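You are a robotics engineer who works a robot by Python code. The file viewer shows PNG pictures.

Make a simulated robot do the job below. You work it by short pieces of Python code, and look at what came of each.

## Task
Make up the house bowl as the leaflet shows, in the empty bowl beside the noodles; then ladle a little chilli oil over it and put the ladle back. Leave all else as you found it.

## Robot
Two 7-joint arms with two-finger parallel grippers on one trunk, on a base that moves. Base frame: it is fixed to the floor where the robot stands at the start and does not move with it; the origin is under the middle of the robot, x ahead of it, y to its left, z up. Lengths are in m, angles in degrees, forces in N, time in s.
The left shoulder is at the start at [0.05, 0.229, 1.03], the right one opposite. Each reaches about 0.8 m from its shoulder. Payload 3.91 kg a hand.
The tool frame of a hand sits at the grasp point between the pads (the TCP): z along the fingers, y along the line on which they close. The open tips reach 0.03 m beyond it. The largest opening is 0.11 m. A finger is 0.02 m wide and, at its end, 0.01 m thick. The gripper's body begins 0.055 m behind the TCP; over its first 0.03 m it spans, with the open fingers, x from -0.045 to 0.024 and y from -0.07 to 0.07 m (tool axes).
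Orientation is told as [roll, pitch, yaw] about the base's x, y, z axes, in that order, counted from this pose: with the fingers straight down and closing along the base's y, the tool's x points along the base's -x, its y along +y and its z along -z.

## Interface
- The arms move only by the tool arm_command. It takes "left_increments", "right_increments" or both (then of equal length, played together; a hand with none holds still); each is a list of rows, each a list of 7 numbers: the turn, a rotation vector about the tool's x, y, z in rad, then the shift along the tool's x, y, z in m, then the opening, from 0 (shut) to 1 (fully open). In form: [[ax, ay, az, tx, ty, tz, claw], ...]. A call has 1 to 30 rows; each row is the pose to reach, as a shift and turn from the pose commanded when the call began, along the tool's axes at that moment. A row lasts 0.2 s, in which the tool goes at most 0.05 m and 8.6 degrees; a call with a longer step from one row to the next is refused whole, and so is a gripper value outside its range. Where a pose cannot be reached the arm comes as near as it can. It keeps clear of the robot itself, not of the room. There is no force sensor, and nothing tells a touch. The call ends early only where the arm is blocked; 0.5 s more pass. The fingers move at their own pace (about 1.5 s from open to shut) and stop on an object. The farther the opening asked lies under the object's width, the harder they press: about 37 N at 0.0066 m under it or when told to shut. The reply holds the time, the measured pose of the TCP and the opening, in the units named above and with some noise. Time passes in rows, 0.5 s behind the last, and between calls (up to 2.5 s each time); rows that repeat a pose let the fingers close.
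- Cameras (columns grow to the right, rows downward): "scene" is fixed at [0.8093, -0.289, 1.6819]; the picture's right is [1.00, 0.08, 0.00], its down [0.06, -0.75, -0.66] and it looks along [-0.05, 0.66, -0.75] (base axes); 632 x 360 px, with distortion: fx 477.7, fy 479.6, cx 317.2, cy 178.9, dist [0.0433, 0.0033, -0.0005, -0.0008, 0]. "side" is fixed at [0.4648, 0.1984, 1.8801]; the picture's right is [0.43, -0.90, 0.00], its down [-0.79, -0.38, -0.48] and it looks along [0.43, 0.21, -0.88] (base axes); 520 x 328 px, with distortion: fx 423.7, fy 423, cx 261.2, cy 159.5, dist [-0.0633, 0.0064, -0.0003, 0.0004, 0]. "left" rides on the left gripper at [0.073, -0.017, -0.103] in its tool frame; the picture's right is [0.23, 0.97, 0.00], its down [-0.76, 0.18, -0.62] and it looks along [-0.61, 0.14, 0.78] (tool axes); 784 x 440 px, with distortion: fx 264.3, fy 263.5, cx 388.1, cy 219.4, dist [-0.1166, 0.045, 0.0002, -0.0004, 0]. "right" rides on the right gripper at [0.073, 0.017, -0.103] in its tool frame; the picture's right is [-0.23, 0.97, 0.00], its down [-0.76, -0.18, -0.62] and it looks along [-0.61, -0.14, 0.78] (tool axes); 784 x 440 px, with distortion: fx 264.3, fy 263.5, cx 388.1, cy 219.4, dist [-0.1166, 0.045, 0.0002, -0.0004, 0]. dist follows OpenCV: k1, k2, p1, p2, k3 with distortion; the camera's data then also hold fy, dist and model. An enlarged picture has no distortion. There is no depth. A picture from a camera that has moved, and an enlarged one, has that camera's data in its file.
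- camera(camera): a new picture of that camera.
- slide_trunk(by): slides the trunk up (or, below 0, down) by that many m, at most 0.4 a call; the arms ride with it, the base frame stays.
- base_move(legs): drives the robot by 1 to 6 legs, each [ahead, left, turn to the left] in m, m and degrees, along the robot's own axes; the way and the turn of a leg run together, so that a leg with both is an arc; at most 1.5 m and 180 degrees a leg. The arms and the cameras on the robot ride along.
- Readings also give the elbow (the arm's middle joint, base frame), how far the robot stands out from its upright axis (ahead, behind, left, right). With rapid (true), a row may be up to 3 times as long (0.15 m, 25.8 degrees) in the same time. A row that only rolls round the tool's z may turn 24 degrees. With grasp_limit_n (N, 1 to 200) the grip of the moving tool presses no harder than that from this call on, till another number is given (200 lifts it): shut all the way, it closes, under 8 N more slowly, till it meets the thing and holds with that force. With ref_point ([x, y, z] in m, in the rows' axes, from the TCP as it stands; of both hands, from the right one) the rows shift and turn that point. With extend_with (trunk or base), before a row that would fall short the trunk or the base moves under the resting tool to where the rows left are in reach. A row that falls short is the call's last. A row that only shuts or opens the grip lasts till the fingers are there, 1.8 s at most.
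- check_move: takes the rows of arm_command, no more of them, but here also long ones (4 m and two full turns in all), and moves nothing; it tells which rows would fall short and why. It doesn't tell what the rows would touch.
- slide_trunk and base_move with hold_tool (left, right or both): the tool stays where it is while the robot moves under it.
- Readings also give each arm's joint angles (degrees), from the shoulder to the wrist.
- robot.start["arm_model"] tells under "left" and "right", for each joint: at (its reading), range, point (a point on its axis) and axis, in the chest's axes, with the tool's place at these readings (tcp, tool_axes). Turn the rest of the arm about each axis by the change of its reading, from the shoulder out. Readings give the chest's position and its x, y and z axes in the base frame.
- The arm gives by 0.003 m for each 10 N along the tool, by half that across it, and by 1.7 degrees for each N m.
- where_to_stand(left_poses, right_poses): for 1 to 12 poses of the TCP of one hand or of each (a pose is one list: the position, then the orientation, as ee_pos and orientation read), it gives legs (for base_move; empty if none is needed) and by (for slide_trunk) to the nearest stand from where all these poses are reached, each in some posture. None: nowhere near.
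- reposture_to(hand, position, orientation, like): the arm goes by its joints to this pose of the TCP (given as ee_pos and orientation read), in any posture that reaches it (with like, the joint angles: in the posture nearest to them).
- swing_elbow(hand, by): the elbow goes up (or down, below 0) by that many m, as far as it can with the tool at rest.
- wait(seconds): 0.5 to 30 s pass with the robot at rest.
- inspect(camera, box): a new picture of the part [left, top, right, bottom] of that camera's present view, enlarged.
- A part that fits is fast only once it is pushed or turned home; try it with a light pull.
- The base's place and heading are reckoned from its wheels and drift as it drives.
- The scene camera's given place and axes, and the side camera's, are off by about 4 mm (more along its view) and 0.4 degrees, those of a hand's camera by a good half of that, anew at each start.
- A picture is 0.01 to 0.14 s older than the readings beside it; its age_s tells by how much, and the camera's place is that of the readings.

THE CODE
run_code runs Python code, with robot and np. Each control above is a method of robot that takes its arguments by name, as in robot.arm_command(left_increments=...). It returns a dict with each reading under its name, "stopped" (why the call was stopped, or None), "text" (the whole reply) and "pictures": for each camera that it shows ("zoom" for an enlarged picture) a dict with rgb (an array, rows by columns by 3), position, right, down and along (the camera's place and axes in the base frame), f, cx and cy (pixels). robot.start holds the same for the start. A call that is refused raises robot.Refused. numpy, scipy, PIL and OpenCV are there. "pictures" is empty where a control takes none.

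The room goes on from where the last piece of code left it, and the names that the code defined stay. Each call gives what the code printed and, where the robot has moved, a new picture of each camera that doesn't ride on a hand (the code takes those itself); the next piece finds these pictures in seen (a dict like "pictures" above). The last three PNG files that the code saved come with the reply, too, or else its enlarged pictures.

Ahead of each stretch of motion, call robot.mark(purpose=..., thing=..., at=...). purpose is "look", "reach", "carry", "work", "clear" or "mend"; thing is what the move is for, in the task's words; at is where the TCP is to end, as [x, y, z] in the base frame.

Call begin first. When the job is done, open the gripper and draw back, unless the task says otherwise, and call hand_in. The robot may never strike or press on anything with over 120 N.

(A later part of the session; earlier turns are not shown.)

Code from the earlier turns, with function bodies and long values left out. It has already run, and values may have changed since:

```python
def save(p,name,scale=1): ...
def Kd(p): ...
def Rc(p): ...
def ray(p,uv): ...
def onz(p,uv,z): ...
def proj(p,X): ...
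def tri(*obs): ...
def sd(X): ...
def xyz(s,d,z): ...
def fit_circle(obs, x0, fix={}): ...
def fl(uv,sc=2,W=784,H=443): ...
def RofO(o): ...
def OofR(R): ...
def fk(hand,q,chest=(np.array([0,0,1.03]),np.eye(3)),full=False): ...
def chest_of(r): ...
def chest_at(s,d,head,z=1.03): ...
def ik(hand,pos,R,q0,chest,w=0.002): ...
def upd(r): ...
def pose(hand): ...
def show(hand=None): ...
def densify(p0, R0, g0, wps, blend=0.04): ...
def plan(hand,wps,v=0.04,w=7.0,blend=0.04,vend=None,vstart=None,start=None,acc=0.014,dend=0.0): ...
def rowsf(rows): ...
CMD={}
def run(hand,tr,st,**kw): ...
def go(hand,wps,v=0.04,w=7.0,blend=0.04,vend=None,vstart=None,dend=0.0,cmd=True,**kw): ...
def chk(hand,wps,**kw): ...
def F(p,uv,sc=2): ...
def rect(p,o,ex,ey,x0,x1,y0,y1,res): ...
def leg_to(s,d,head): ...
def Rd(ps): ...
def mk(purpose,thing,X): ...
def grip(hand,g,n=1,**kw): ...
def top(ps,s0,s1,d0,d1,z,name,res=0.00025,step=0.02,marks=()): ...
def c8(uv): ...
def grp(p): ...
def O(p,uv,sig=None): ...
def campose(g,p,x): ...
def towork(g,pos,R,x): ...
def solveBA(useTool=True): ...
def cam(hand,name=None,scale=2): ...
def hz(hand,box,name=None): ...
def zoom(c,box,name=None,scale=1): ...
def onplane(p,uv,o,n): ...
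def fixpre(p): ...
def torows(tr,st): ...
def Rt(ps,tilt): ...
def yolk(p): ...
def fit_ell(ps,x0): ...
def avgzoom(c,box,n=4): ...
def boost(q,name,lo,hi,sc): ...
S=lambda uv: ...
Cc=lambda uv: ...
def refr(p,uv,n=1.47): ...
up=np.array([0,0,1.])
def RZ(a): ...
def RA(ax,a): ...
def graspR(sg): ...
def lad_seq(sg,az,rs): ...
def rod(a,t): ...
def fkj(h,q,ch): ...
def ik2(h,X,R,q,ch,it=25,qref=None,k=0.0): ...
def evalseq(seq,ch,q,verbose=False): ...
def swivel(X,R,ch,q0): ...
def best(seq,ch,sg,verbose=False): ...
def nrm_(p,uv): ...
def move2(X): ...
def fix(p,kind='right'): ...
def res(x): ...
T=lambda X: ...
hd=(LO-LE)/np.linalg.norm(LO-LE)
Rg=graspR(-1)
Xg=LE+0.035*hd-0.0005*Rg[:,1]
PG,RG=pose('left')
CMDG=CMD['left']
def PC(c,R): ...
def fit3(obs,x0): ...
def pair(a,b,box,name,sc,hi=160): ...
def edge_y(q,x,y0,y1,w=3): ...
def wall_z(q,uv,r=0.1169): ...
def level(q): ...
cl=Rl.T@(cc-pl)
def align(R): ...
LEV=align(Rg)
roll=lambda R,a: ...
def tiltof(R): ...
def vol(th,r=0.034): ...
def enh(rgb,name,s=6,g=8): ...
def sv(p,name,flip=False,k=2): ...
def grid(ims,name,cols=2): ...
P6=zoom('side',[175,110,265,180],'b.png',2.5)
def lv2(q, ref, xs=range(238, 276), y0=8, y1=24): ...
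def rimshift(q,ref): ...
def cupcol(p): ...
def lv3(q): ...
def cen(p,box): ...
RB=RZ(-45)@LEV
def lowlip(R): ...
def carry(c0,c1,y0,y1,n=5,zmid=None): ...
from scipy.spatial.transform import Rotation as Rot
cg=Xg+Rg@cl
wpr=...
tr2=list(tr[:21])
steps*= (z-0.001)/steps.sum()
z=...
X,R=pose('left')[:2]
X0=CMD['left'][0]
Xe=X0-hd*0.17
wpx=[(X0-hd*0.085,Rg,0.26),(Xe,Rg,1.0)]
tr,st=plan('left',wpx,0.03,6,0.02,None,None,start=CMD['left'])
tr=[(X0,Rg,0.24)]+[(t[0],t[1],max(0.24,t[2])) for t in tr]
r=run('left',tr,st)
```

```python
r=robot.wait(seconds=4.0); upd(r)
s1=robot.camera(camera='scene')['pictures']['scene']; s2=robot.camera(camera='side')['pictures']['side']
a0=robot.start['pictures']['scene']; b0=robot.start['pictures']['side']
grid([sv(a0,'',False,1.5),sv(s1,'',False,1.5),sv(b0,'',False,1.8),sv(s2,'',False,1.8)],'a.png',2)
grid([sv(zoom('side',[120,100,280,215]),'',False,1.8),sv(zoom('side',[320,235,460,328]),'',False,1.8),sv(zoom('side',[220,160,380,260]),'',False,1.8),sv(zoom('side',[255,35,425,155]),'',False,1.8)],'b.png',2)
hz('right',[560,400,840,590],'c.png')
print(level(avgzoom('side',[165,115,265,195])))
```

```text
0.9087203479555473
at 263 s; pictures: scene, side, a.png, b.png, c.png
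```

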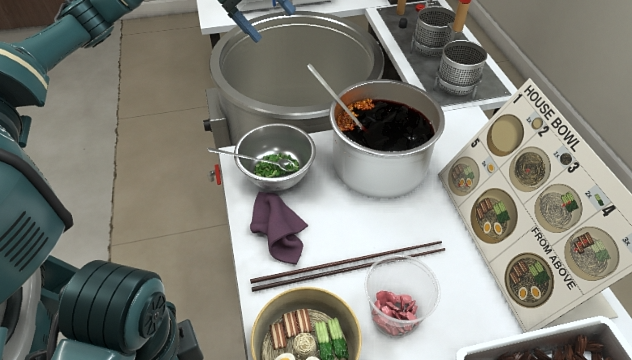

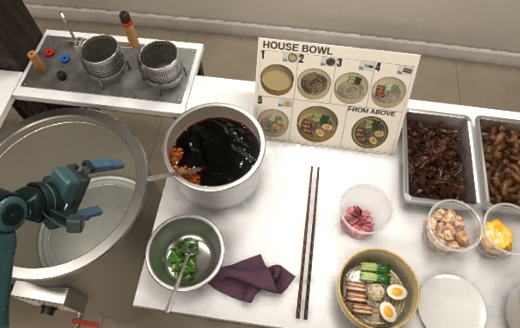

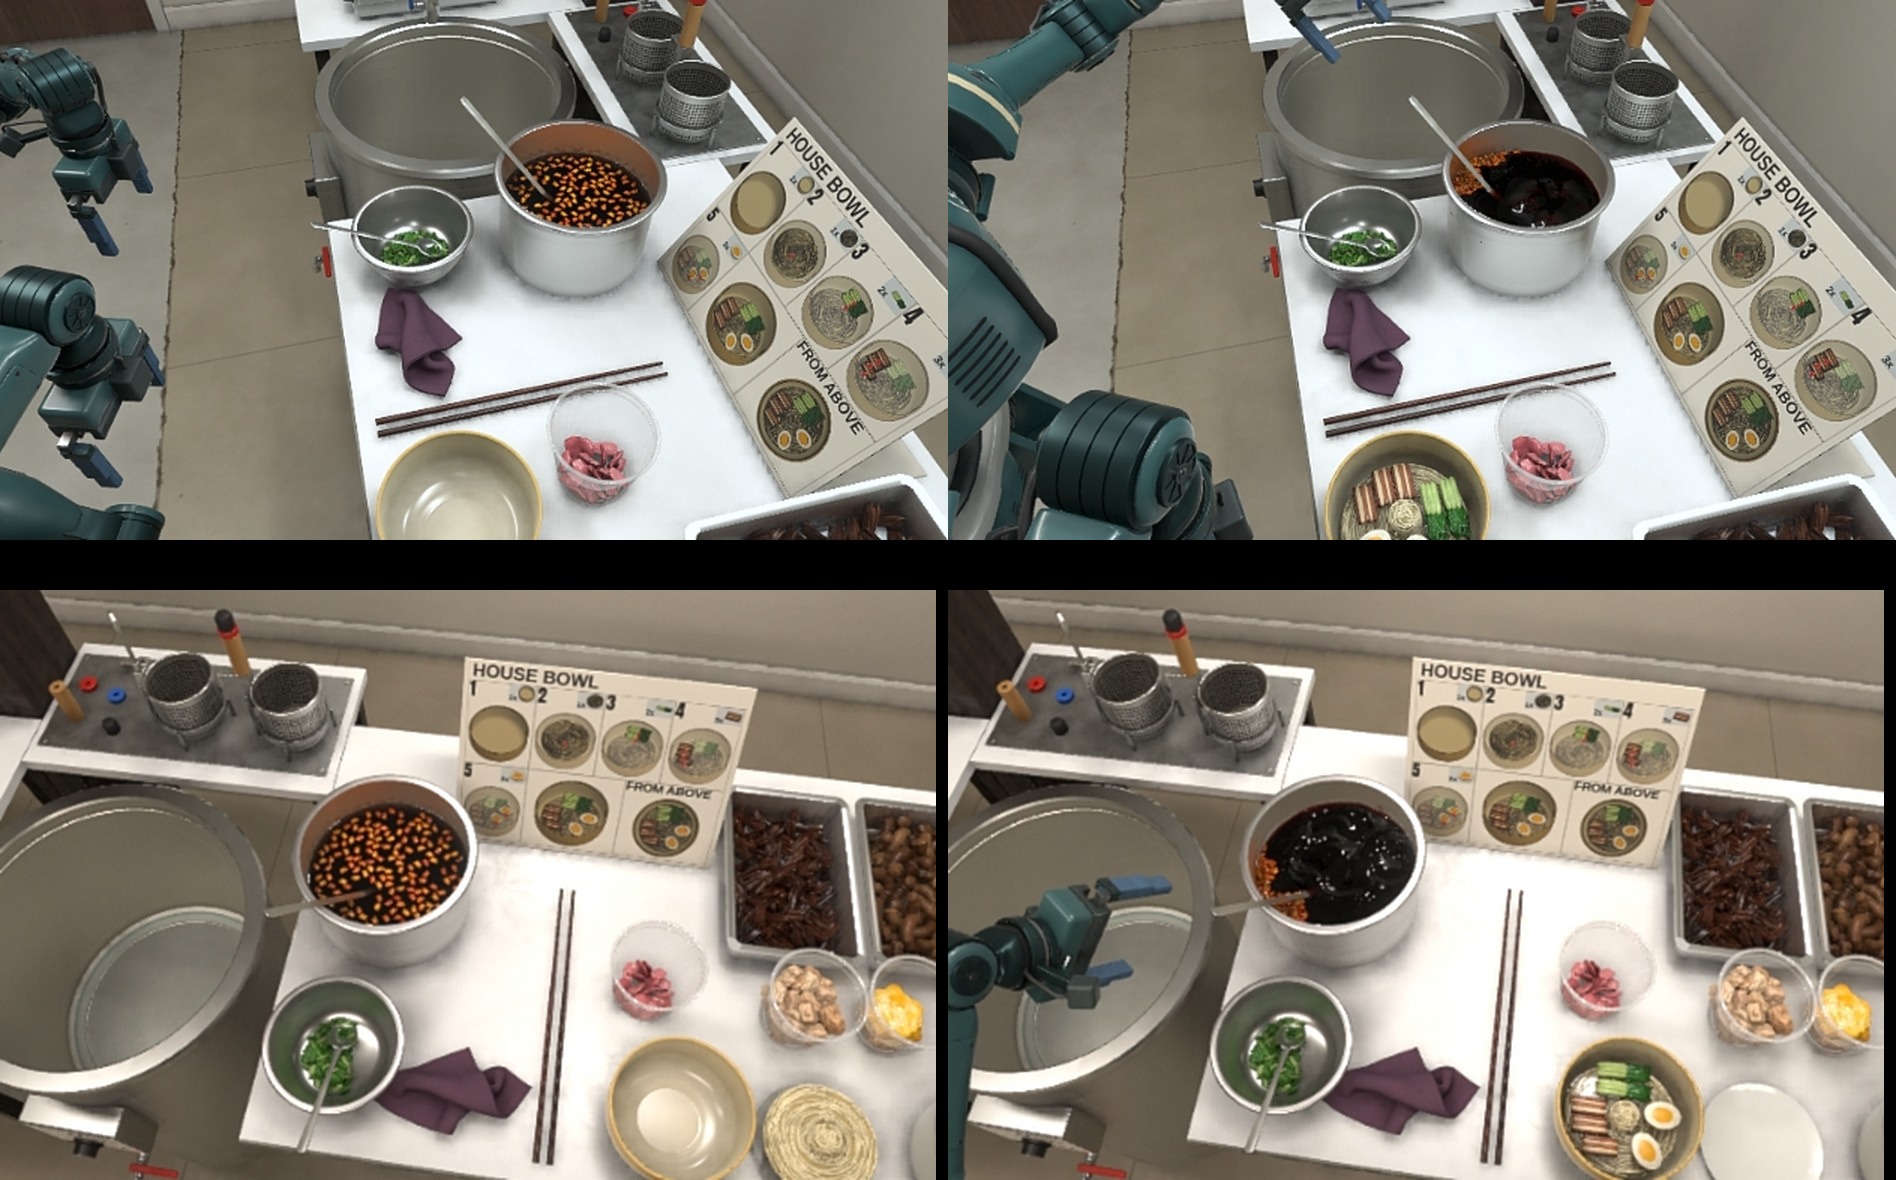

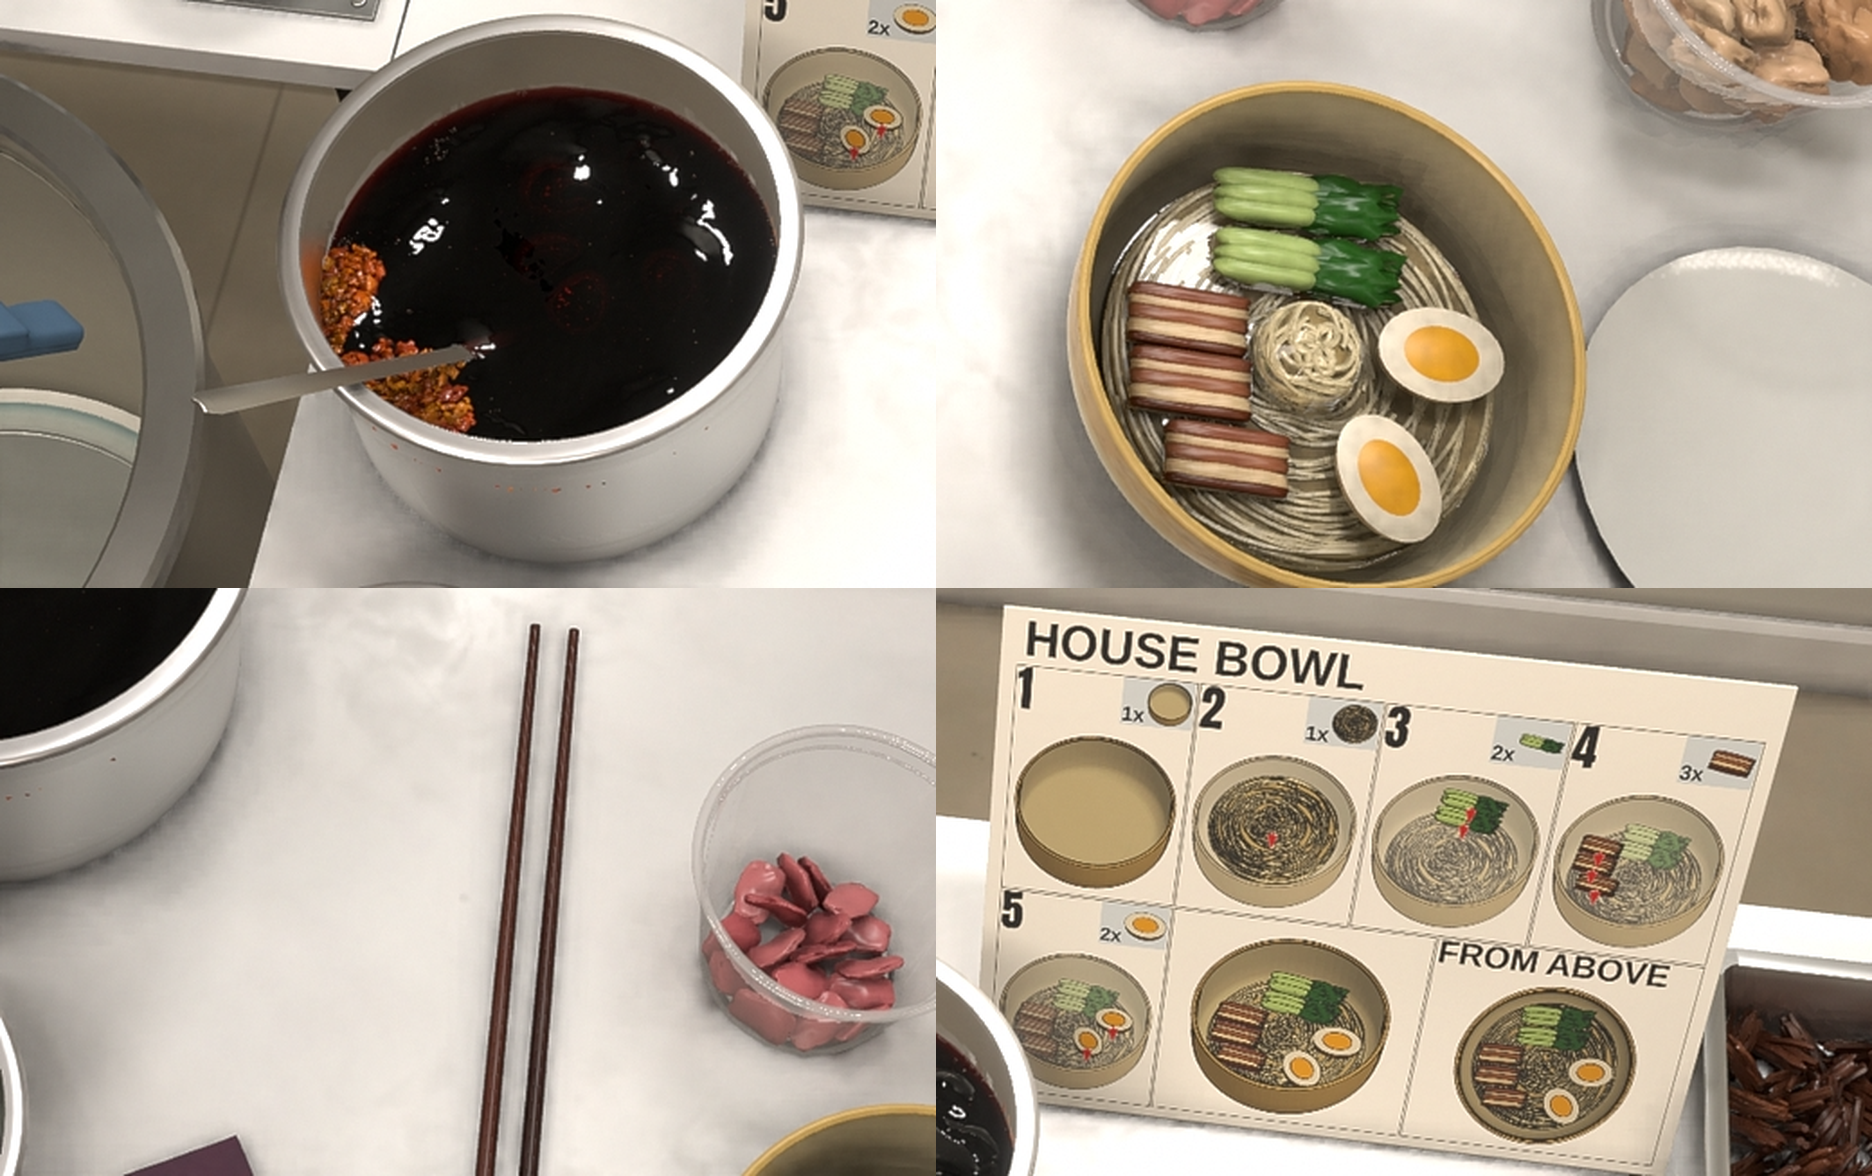

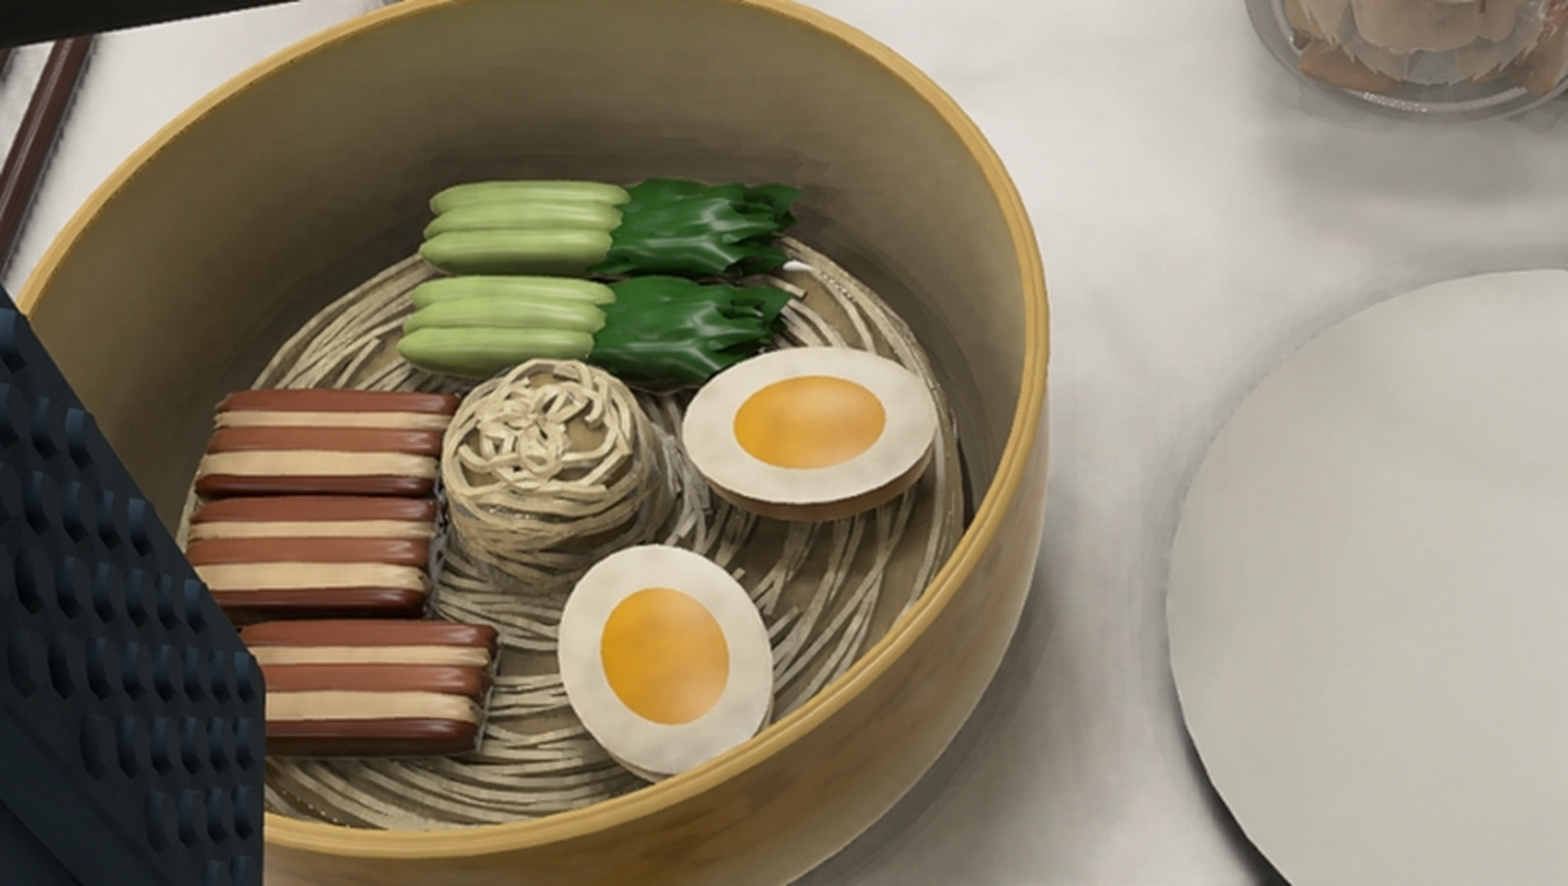

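```python
ims=[]
for k in range(4):
    p=zoom('side',[165,105,285,200]); q=zoom('side',[175,110,265,180])
    try: l=lv3(q)
    except Exception as e: l=None
    print(l); ims.append(sv(p,'',False,1.6))
    if k<3: r=robot.wait(seconds=1.5); upd(r); print(r['time_s'])
grid(ims,'a.png',2)
zoom('scene',[320,70,460,210],'b.png',2)
zoom('side',[335,245,425,328],'c.png',2.5)
```

```text
0.91183
267.4
0.90707
269.5
0.90289
271.6
0.89966
at 274 s; pictures: scene, side, a.png, b.png, c.png
```

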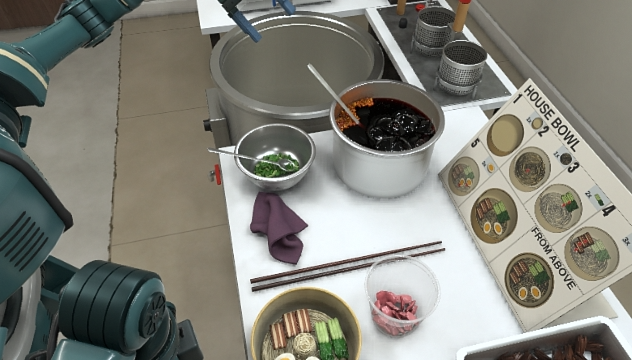

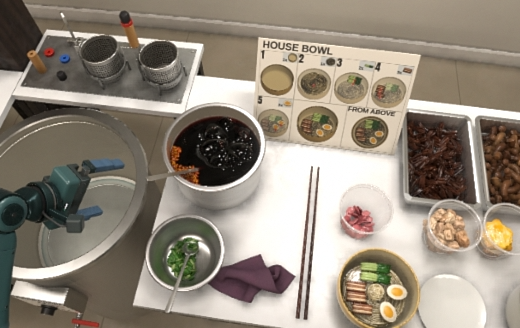

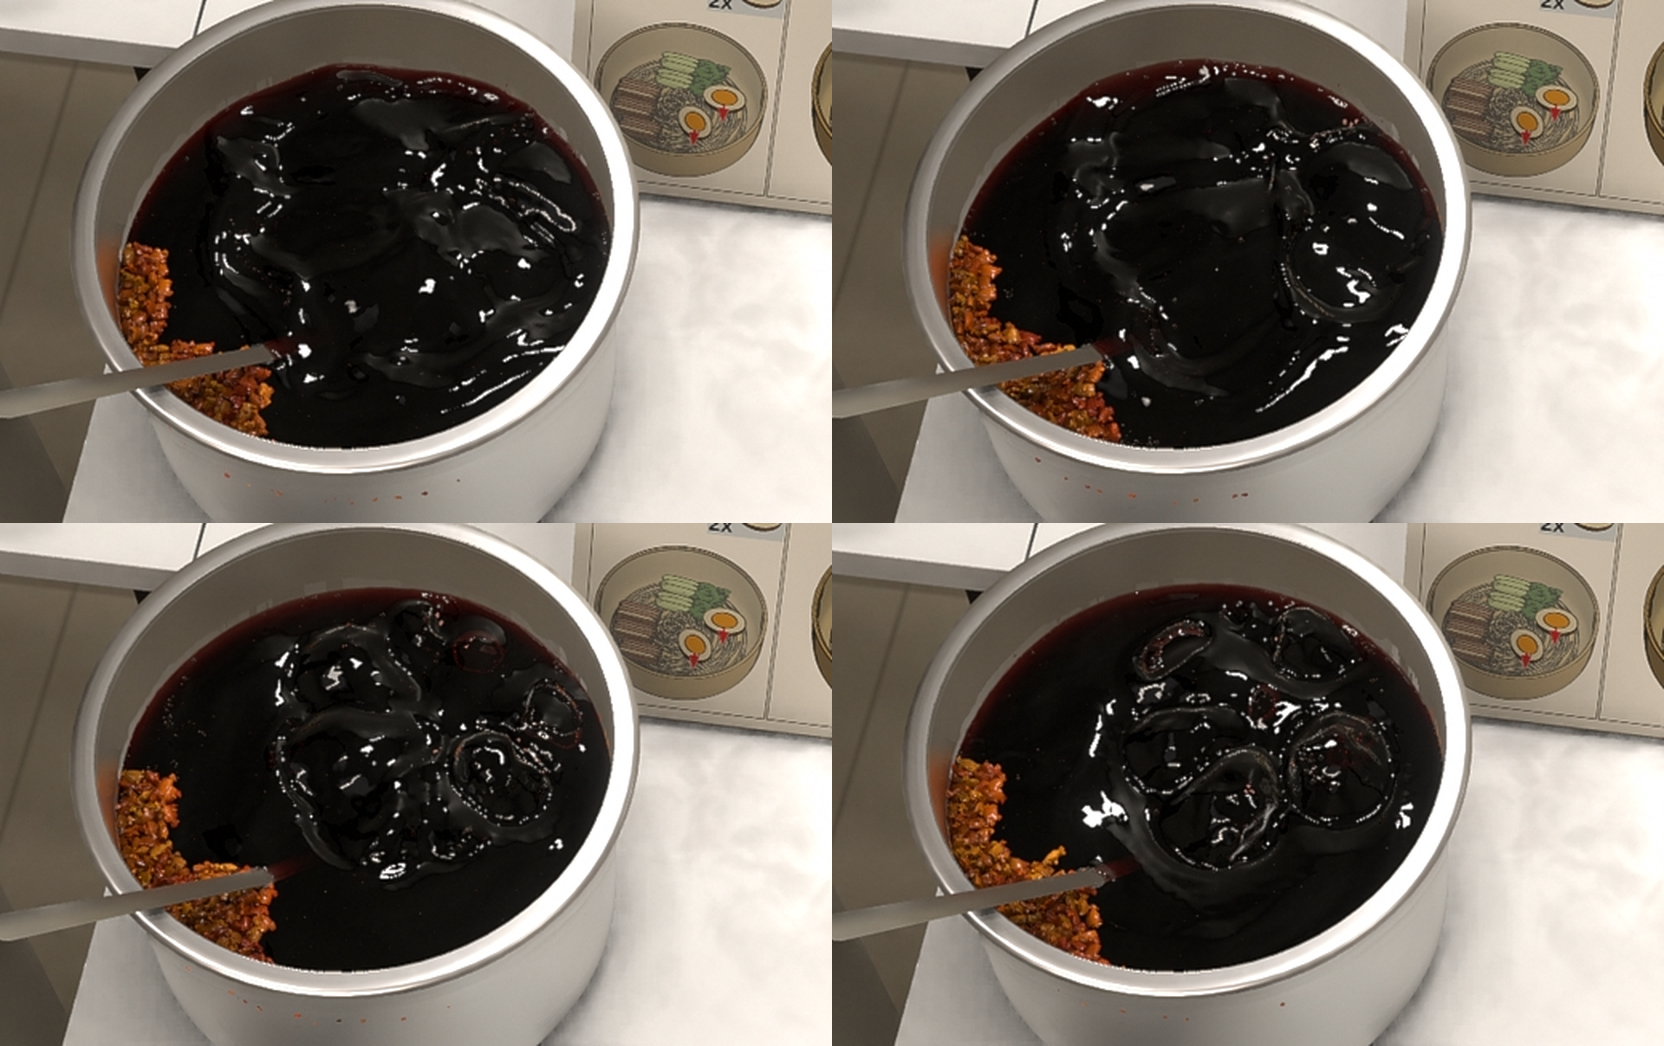

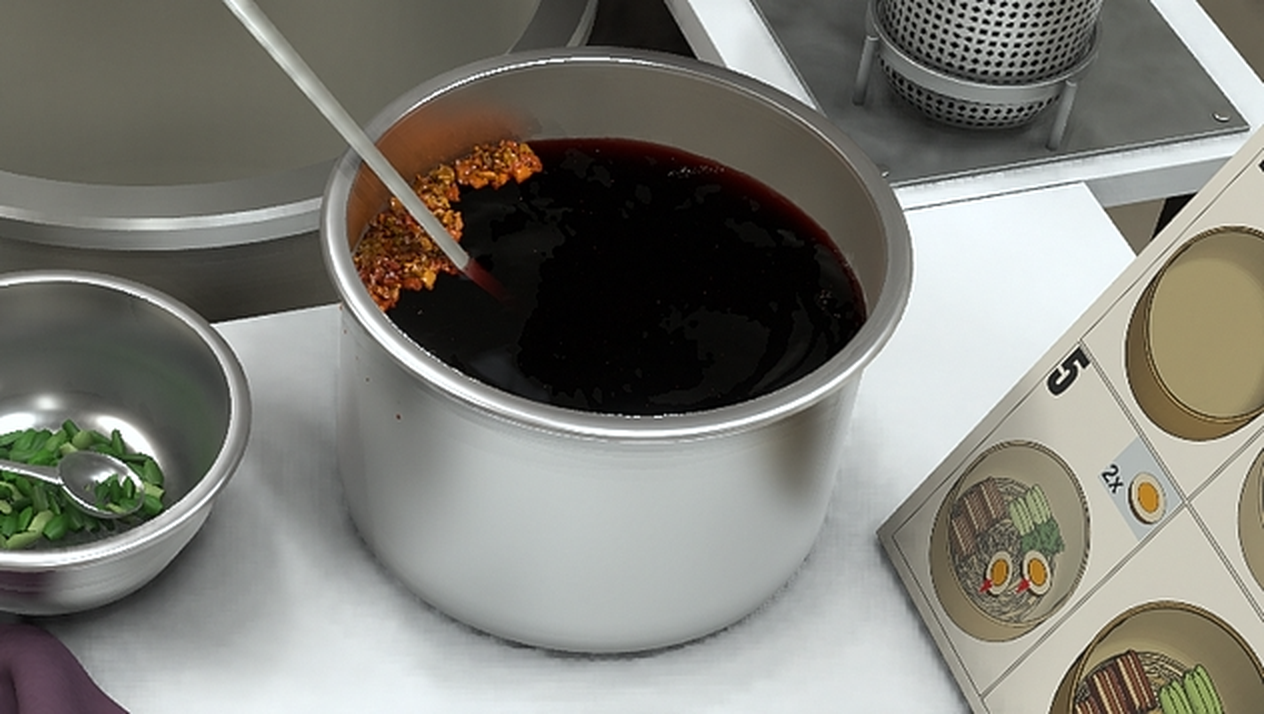

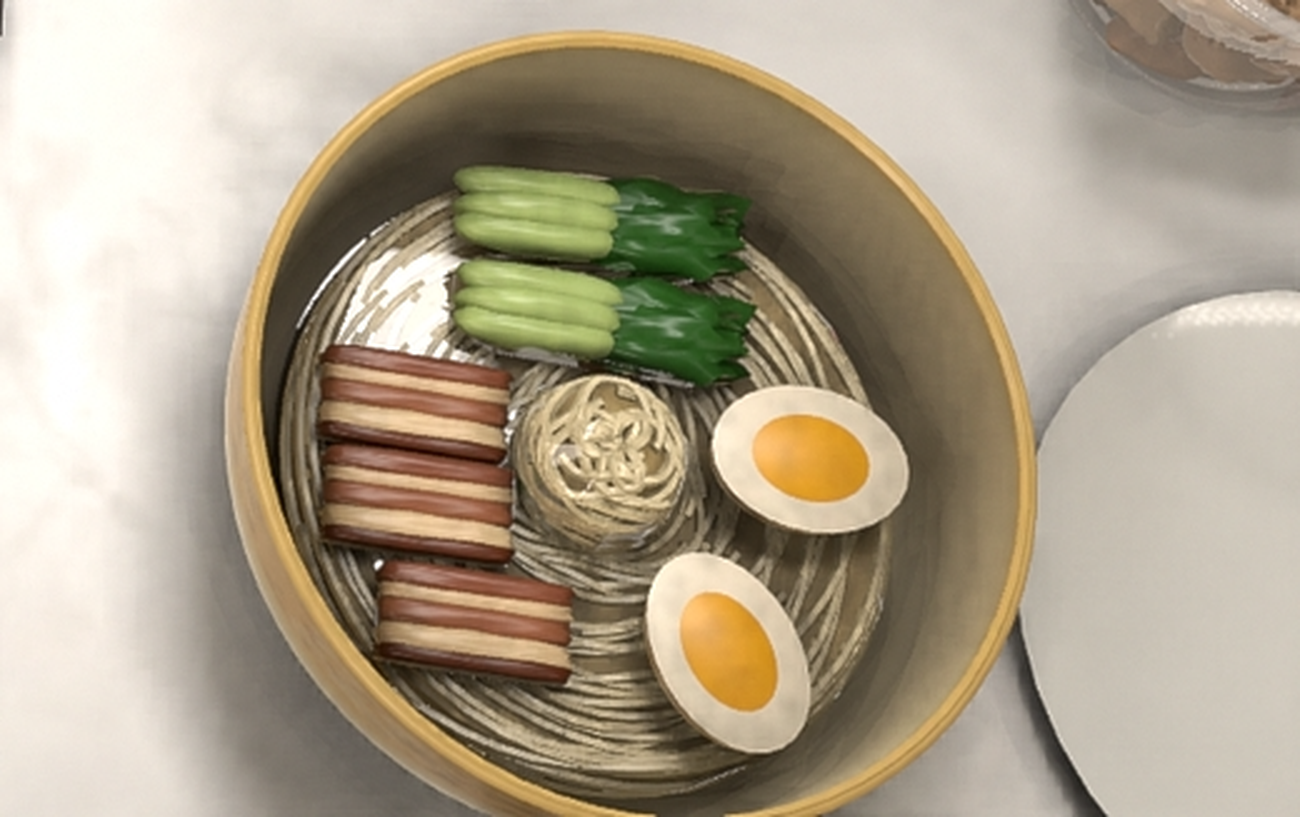

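```python
q=zoom('side',[175,110,265,180],'a.png',2.5)
a=q['rgb'].astype(float)[...,1]; out=[]
for x in range(222,256):
    col=a[:,x]; i=8+int(np.argmax(-np.diff(col[8:56]))); out.append(wall_z(P6,(x,i+0.5)))
print(np.median(out))
zoom('side',[336,256,376,306],'b.png',2.5)
zoom('side',[150,140,290,260],'c.png',2.5)
```

```text
0.9248496000764304
at 279 s; pictures: a.png, b.png, c.png
```

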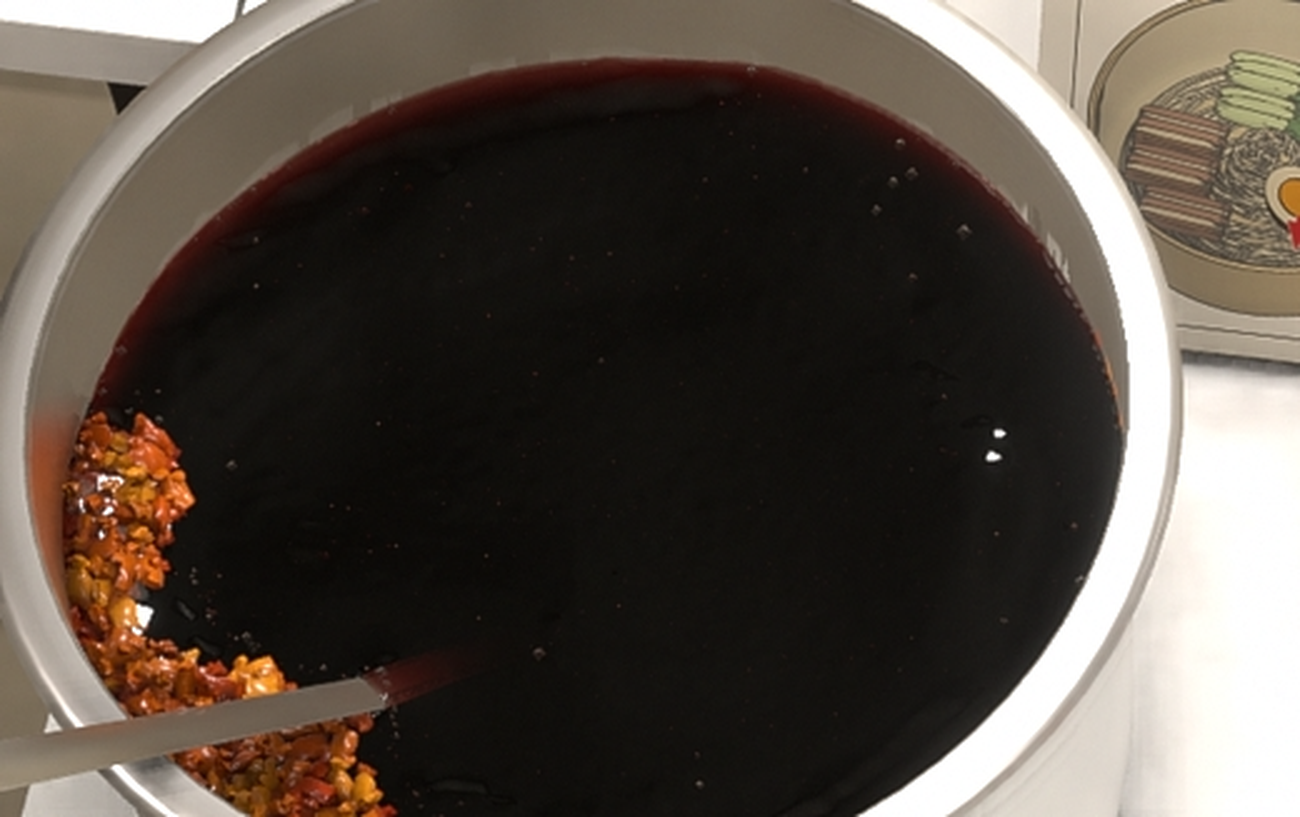

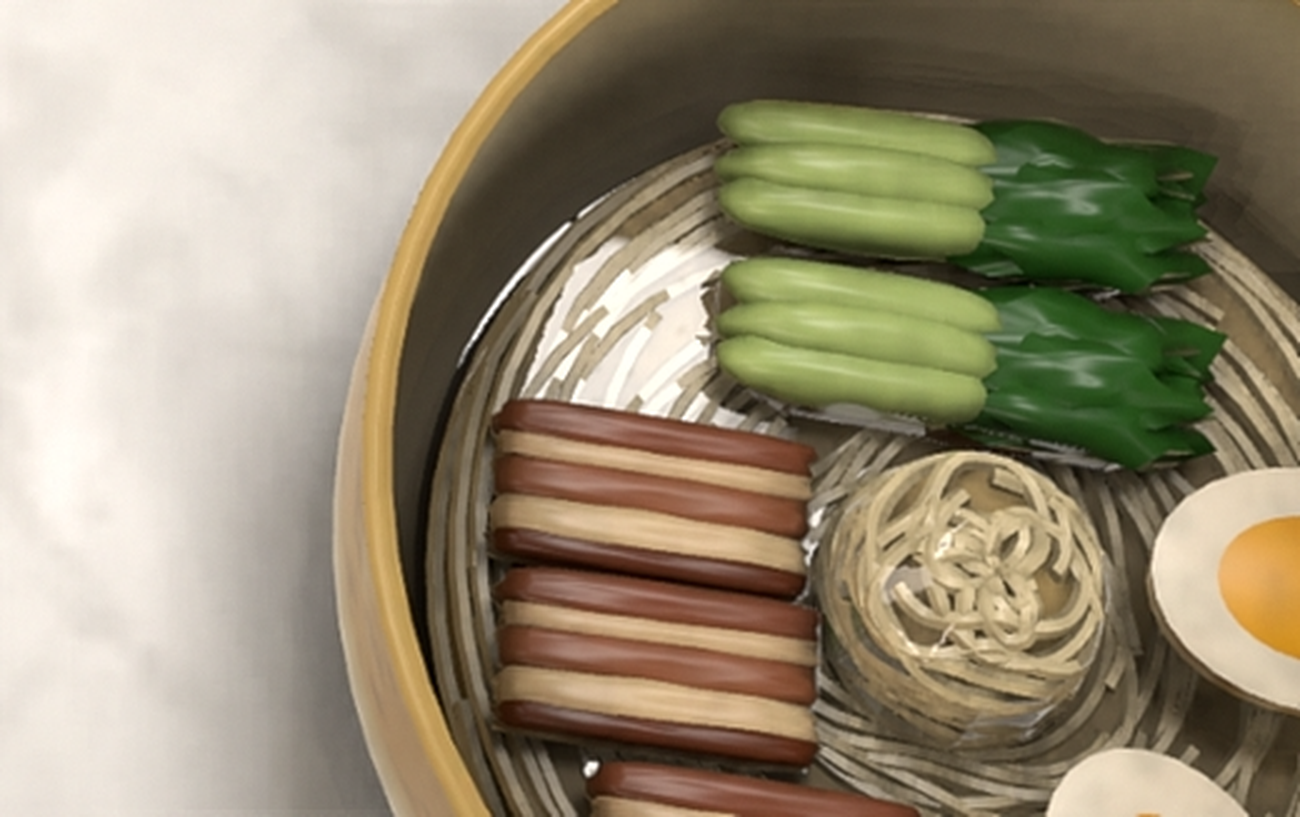

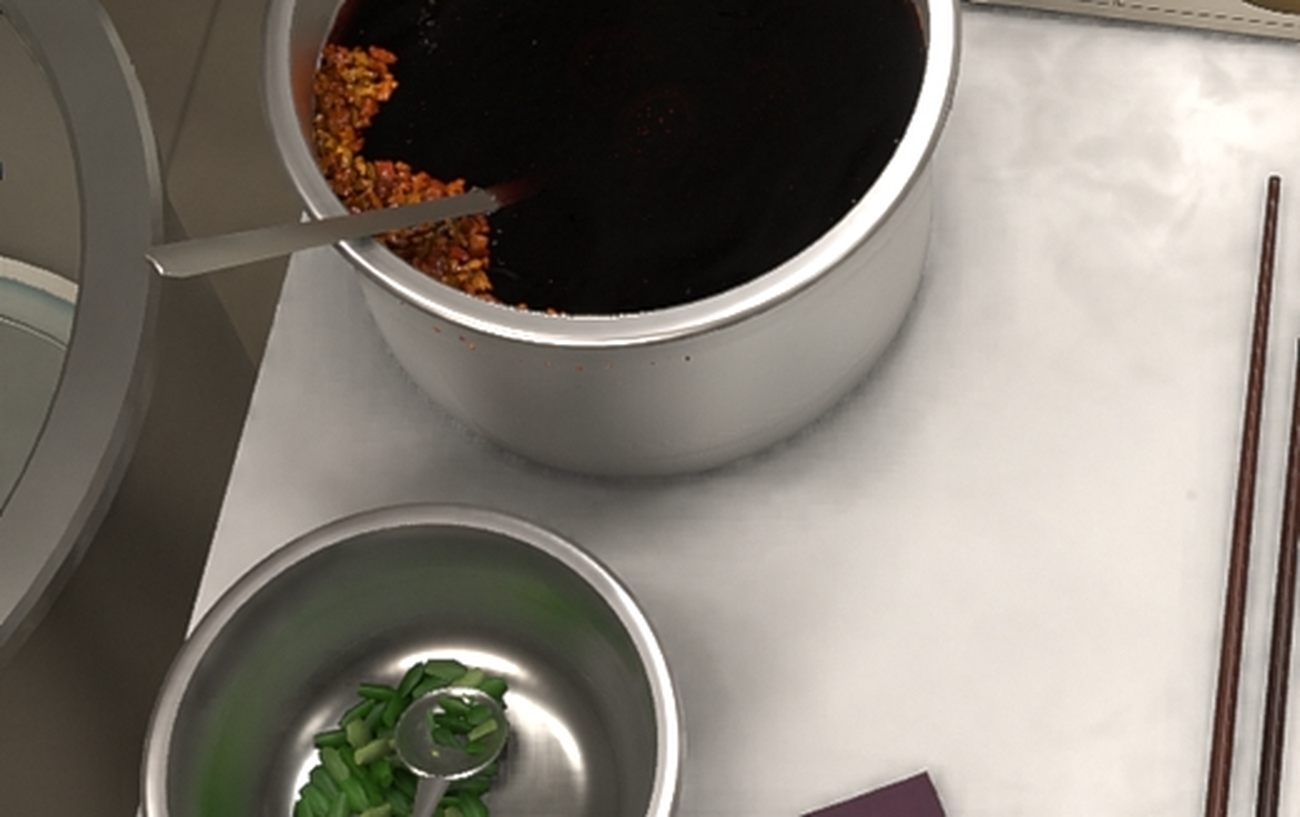

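Request:
hand_in()

```text
Handed in.
```

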